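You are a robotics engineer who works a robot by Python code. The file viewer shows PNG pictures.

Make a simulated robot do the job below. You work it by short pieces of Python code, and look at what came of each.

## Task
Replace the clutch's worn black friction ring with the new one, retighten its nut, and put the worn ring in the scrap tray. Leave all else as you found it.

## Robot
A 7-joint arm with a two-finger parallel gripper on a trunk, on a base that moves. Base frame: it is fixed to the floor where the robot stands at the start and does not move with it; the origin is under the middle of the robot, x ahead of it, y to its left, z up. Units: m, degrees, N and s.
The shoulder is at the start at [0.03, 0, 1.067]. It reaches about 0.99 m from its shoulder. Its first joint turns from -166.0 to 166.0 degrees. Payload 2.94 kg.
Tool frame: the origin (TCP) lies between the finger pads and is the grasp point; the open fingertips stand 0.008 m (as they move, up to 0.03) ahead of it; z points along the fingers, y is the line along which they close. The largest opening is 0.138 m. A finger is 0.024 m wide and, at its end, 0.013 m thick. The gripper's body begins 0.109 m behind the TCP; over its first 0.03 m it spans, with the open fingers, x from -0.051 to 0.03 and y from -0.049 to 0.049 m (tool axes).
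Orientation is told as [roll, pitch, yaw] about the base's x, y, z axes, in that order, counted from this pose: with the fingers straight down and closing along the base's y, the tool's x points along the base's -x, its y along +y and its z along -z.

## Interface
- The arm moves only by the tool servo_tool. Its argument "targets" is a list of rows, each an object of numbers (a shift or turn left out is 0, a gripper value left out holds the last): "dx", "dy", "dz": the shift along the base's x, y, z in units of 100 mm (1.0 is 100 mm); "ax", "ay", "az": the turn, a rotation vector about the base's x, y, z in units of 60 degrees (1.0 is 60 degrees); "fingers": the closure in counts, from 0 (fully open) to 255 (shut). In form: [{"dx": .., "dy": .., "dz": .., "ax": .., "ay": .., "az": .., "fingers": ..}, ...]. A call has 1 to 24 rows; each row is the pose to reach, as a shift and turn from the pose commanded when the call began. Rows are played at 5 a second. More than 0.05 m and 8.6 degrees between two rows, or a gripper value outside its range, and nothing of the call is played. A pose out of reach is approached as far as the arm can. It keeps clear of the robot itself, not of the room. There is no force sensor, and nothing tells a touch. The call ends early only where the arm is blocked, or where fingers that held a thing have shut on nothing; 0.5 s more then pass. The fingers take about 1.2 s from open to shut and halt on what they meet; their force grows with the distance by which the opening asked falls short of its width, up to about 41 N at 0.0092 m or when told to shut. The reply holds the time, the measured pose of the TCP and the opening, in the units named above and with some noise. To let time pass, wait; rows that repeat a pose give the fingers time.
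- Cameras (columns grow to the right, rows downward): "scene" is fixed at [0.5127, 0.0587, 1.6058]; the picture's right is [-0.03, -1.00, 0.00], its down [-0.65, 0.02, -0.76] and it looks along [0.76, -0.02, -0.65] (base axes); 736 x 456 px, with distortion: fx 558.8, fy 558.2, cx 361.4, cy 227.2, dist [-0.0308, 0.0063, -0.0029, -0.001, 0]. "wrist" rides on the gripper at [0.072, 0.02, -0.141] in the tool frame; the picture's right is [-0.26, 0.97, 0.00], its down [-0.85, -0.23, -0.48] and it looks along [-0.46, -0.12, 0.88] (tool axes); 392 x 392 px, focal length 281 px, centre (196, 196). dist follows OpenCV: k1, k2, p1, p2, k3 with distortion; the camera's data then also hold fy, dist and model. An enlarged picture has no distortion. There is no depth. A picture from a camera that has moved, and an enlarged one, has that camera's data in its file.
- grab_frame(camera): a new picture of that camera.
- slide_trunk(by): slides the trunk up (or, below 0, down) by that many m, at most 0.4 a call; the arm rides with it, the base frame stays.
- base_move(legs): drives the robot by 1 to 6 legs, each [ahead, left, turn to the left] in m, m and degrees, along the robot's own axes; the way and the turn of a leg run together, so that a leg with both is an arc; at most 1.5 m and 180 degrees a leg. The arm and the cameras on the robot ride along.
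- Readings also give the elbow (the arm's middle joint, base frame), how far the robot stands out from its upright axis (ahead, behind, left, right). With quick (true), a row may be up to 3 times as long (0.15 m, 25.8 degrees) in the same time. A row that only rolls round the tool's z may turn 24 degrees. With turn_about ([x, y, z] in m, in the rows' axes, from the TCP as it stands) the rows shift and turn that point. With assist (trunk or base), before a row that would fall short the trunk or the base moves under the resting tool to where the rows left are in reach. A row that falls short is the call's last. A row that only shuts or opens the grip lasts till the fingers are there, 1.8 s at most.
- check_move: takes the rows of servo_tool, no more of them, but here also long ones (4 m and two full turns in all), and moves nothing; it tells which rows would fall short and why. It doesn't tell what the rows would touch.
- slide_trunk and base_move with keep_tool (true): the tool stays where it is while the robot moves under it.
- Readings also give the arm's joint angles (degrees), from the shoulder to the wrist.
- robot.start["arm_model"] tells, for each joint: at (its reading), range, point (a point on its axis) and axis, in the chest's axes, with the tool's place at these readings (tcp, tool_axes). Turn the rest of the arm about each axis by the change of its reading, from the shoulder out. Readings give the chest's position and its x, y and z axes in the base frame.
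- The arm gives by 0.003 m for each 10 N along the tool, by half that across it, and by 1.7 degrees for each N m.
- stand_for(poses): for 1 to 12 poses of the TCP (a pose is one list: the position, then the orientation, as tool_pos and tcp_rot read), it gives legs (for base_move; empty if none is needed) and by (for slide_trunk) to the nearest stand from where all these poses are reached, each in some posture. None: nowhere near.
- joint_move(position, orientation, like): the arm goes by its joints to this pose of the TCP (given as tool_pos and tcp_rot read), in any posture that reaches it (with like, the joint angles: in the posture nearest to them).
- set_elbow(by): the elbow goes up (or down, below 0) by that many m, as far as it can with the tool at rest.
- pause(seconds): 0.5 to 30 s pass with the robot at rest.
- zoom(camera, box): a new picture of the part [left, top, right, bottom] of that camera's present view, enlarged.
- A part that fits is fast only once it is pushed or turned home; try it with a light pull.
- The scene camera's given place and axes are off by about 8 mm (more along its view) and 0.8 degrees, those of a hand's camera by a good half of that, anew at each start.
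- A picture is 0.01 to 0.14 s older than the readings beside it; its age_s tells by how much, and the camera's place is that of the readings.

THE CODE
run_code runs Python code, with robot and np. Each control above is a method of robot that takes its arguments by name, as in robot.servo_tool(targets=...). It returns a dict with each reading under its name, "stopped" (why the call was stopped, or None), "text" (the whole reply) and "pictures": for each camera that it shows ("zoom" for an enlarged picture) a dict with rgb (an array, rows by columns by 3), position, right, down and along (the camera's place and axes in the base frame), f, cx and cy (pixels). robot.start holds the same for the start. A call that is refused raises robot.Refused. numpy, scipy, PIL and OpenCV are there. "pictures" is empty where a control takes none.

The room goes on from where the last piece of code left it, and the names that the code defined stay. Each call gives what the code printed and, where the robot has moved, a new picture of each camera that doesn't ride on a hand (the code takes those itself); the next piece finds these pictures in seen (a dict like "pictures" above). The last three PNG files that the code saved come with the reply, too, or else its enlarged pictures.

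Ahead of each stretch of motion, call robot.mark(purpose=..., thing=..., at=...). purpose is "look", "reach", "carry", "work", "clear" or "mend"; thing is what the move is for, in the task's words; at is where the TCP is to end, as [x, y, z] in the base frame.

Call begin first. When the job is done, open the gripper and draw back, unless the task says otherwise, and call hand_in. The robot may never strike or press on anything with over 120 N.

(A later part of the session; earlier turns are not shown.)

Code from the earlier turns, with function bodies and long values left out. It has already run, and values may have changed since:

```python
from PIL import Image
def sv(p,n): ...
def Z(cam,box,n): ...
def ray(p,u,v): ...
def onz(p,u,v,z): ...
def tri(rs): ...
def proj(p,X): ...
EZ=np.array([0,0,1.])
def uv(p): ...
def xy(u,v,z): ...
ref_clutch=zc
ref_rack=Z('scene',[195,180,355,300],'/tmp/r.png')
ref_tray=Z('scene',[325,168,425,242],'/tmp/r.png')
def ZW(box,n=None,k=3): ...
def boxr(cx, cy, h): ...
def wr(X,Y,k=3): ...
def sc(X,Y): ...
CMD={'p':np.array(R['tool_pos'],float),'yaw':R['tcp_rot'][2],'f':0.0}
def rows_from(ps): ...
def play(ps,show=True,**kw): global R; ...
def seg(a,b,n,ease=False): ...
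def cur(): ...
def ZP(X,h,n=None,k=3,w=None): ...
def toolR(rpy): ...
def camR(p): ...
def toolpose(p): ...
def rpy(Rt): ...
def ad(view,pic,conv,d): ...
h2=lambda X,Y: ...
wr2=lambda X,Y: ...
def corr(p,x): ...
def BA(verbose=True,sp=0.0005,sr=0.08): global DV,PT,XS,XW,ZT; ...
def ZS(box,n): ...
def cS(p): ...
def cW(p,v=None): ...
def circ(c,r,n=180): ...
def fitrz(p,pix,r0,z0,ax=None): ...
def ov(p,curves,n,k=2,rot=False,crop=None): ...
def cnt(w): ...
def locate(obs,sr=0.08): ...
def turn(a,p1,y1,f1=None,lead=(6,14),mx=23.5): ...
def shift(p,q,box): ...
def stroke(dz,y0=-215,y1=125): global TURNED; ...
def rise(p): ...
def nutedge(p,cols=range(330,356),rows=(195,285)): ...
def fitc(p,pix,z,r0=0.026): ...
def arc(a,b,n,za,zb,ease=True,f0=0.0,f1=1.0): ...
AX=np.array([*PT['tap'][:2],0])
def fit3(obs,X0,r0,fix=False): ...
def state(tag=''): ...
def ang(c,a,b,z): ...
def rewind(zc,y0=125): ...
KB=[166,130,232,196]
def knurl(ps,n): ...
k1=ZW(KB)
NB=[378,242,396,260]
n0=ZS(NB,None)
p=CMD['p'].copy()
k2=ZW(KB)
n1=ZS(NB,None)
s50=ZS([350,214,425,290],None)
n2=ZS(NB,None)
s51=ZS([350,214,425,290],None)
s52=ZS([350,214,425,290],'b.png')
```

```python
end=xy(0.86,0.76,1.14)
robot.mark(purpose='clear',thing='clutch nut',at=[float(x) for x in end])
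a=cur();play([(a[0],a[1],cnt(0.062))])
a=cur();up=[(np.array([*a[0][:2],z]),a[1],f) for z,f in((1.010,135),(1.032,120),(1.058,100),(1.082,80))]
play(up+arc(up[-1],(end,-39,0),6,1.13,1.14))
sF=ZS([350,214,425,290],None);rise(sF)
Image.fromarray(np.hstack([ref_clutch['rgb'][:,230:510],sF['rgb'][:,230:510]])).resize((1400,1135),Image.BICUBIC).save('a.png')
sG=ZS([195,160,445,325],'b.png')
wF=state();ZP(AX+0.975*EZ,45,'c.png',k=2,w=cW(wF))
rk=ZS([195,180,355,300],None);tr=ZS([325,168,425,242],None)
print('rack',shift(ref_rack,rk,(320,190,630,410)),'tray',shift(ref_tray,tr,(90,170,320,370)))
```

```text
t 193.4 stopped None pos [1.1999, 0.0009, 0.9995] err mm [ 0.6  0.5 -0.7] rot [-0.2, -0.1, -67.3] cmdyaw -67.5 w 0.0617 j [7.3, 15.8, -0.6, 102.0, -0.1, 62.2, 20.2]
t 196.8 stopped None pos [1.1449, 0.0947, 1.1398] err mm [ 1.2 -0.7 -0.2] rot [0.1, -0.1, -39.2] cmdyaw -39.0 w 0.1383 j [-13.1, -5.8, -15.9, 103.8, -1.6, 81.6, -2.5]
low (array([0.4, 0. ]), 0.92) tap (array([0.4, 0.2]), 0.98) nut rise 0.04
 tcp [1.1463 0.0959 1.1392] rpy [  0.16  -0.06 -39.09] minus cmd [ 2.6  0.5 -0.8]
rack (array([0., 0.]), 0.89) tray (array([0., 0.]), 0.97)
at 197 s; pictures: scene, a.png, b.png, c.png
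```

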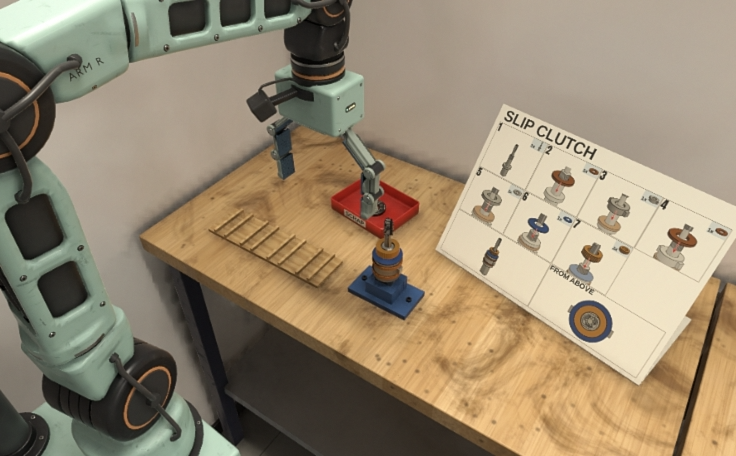

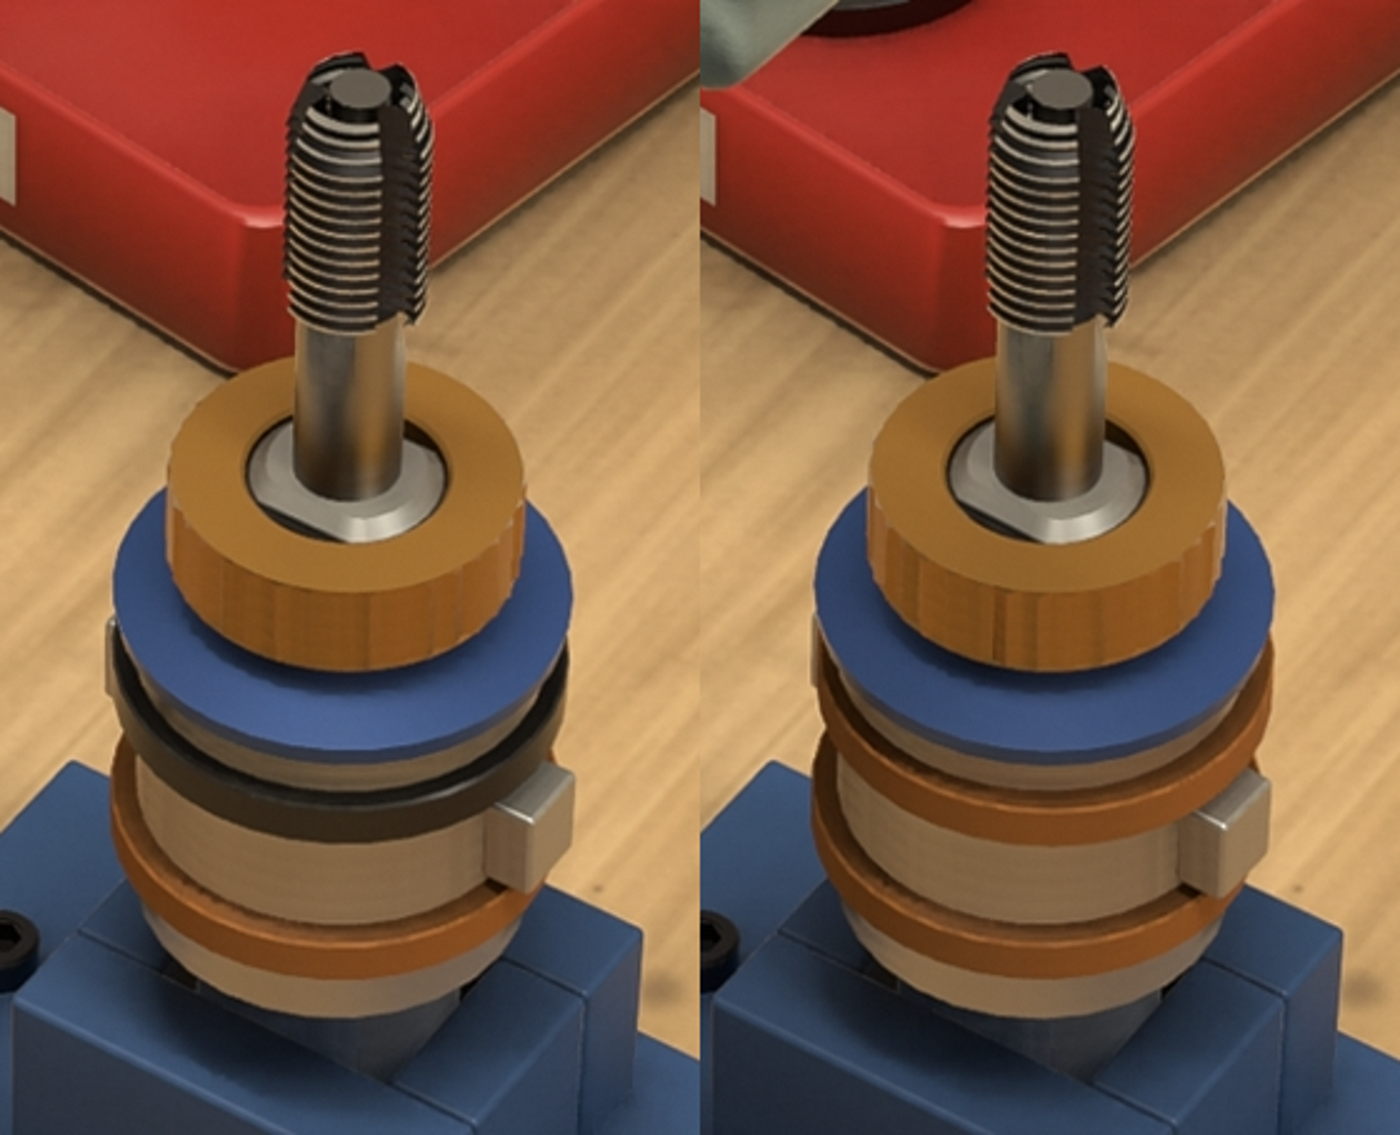

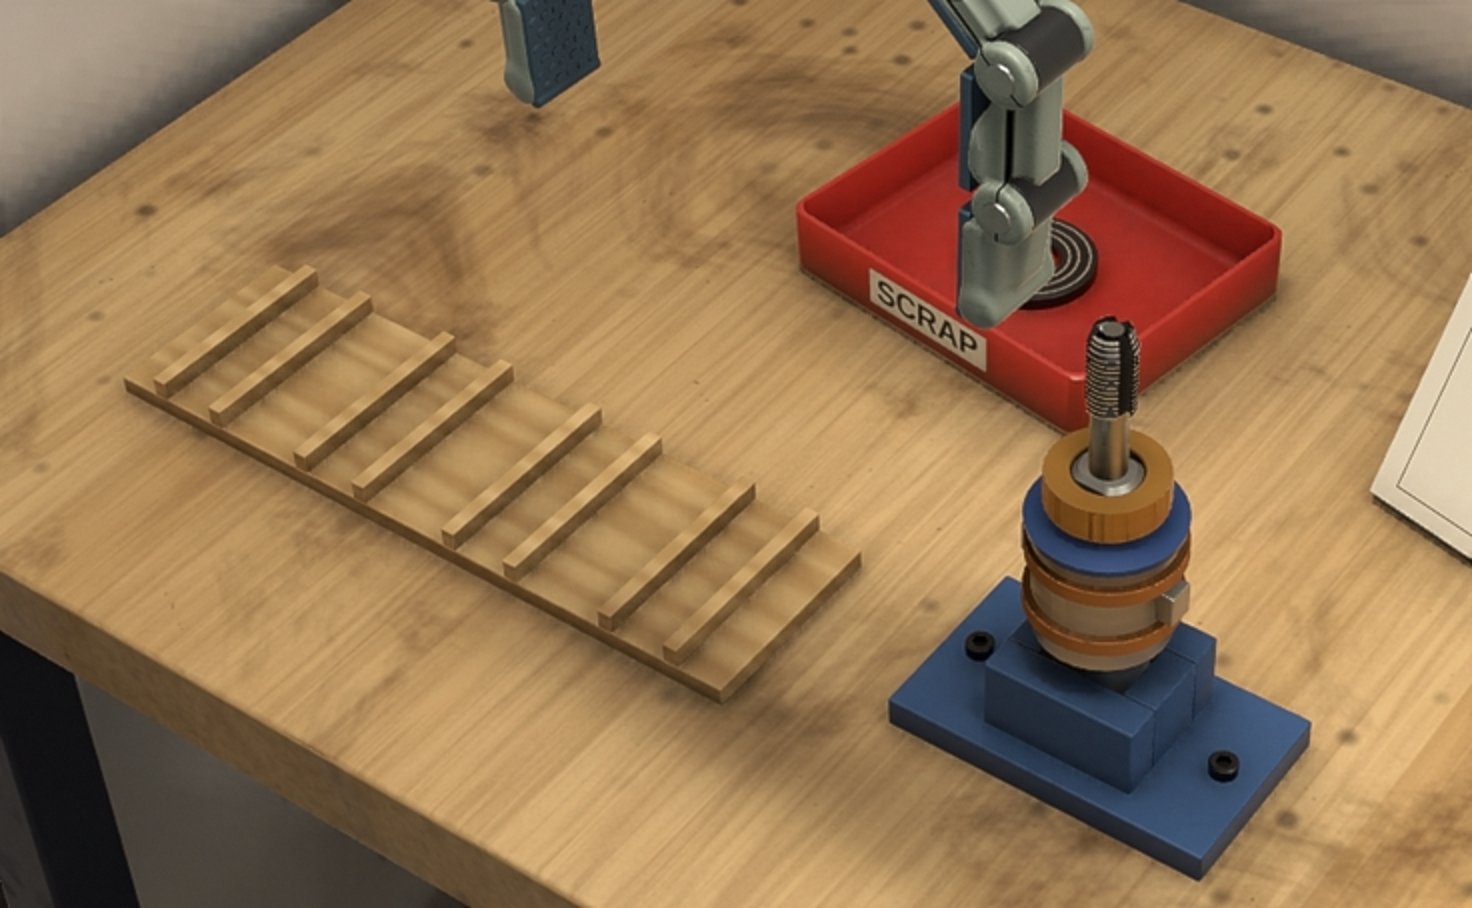

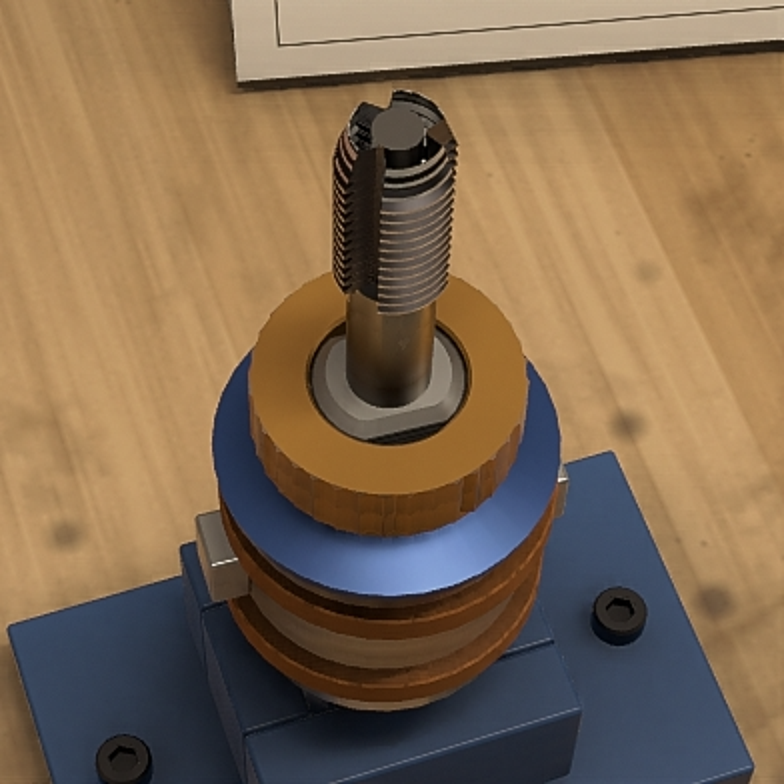

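Request:
hand_in()

```text
Handed in.
```

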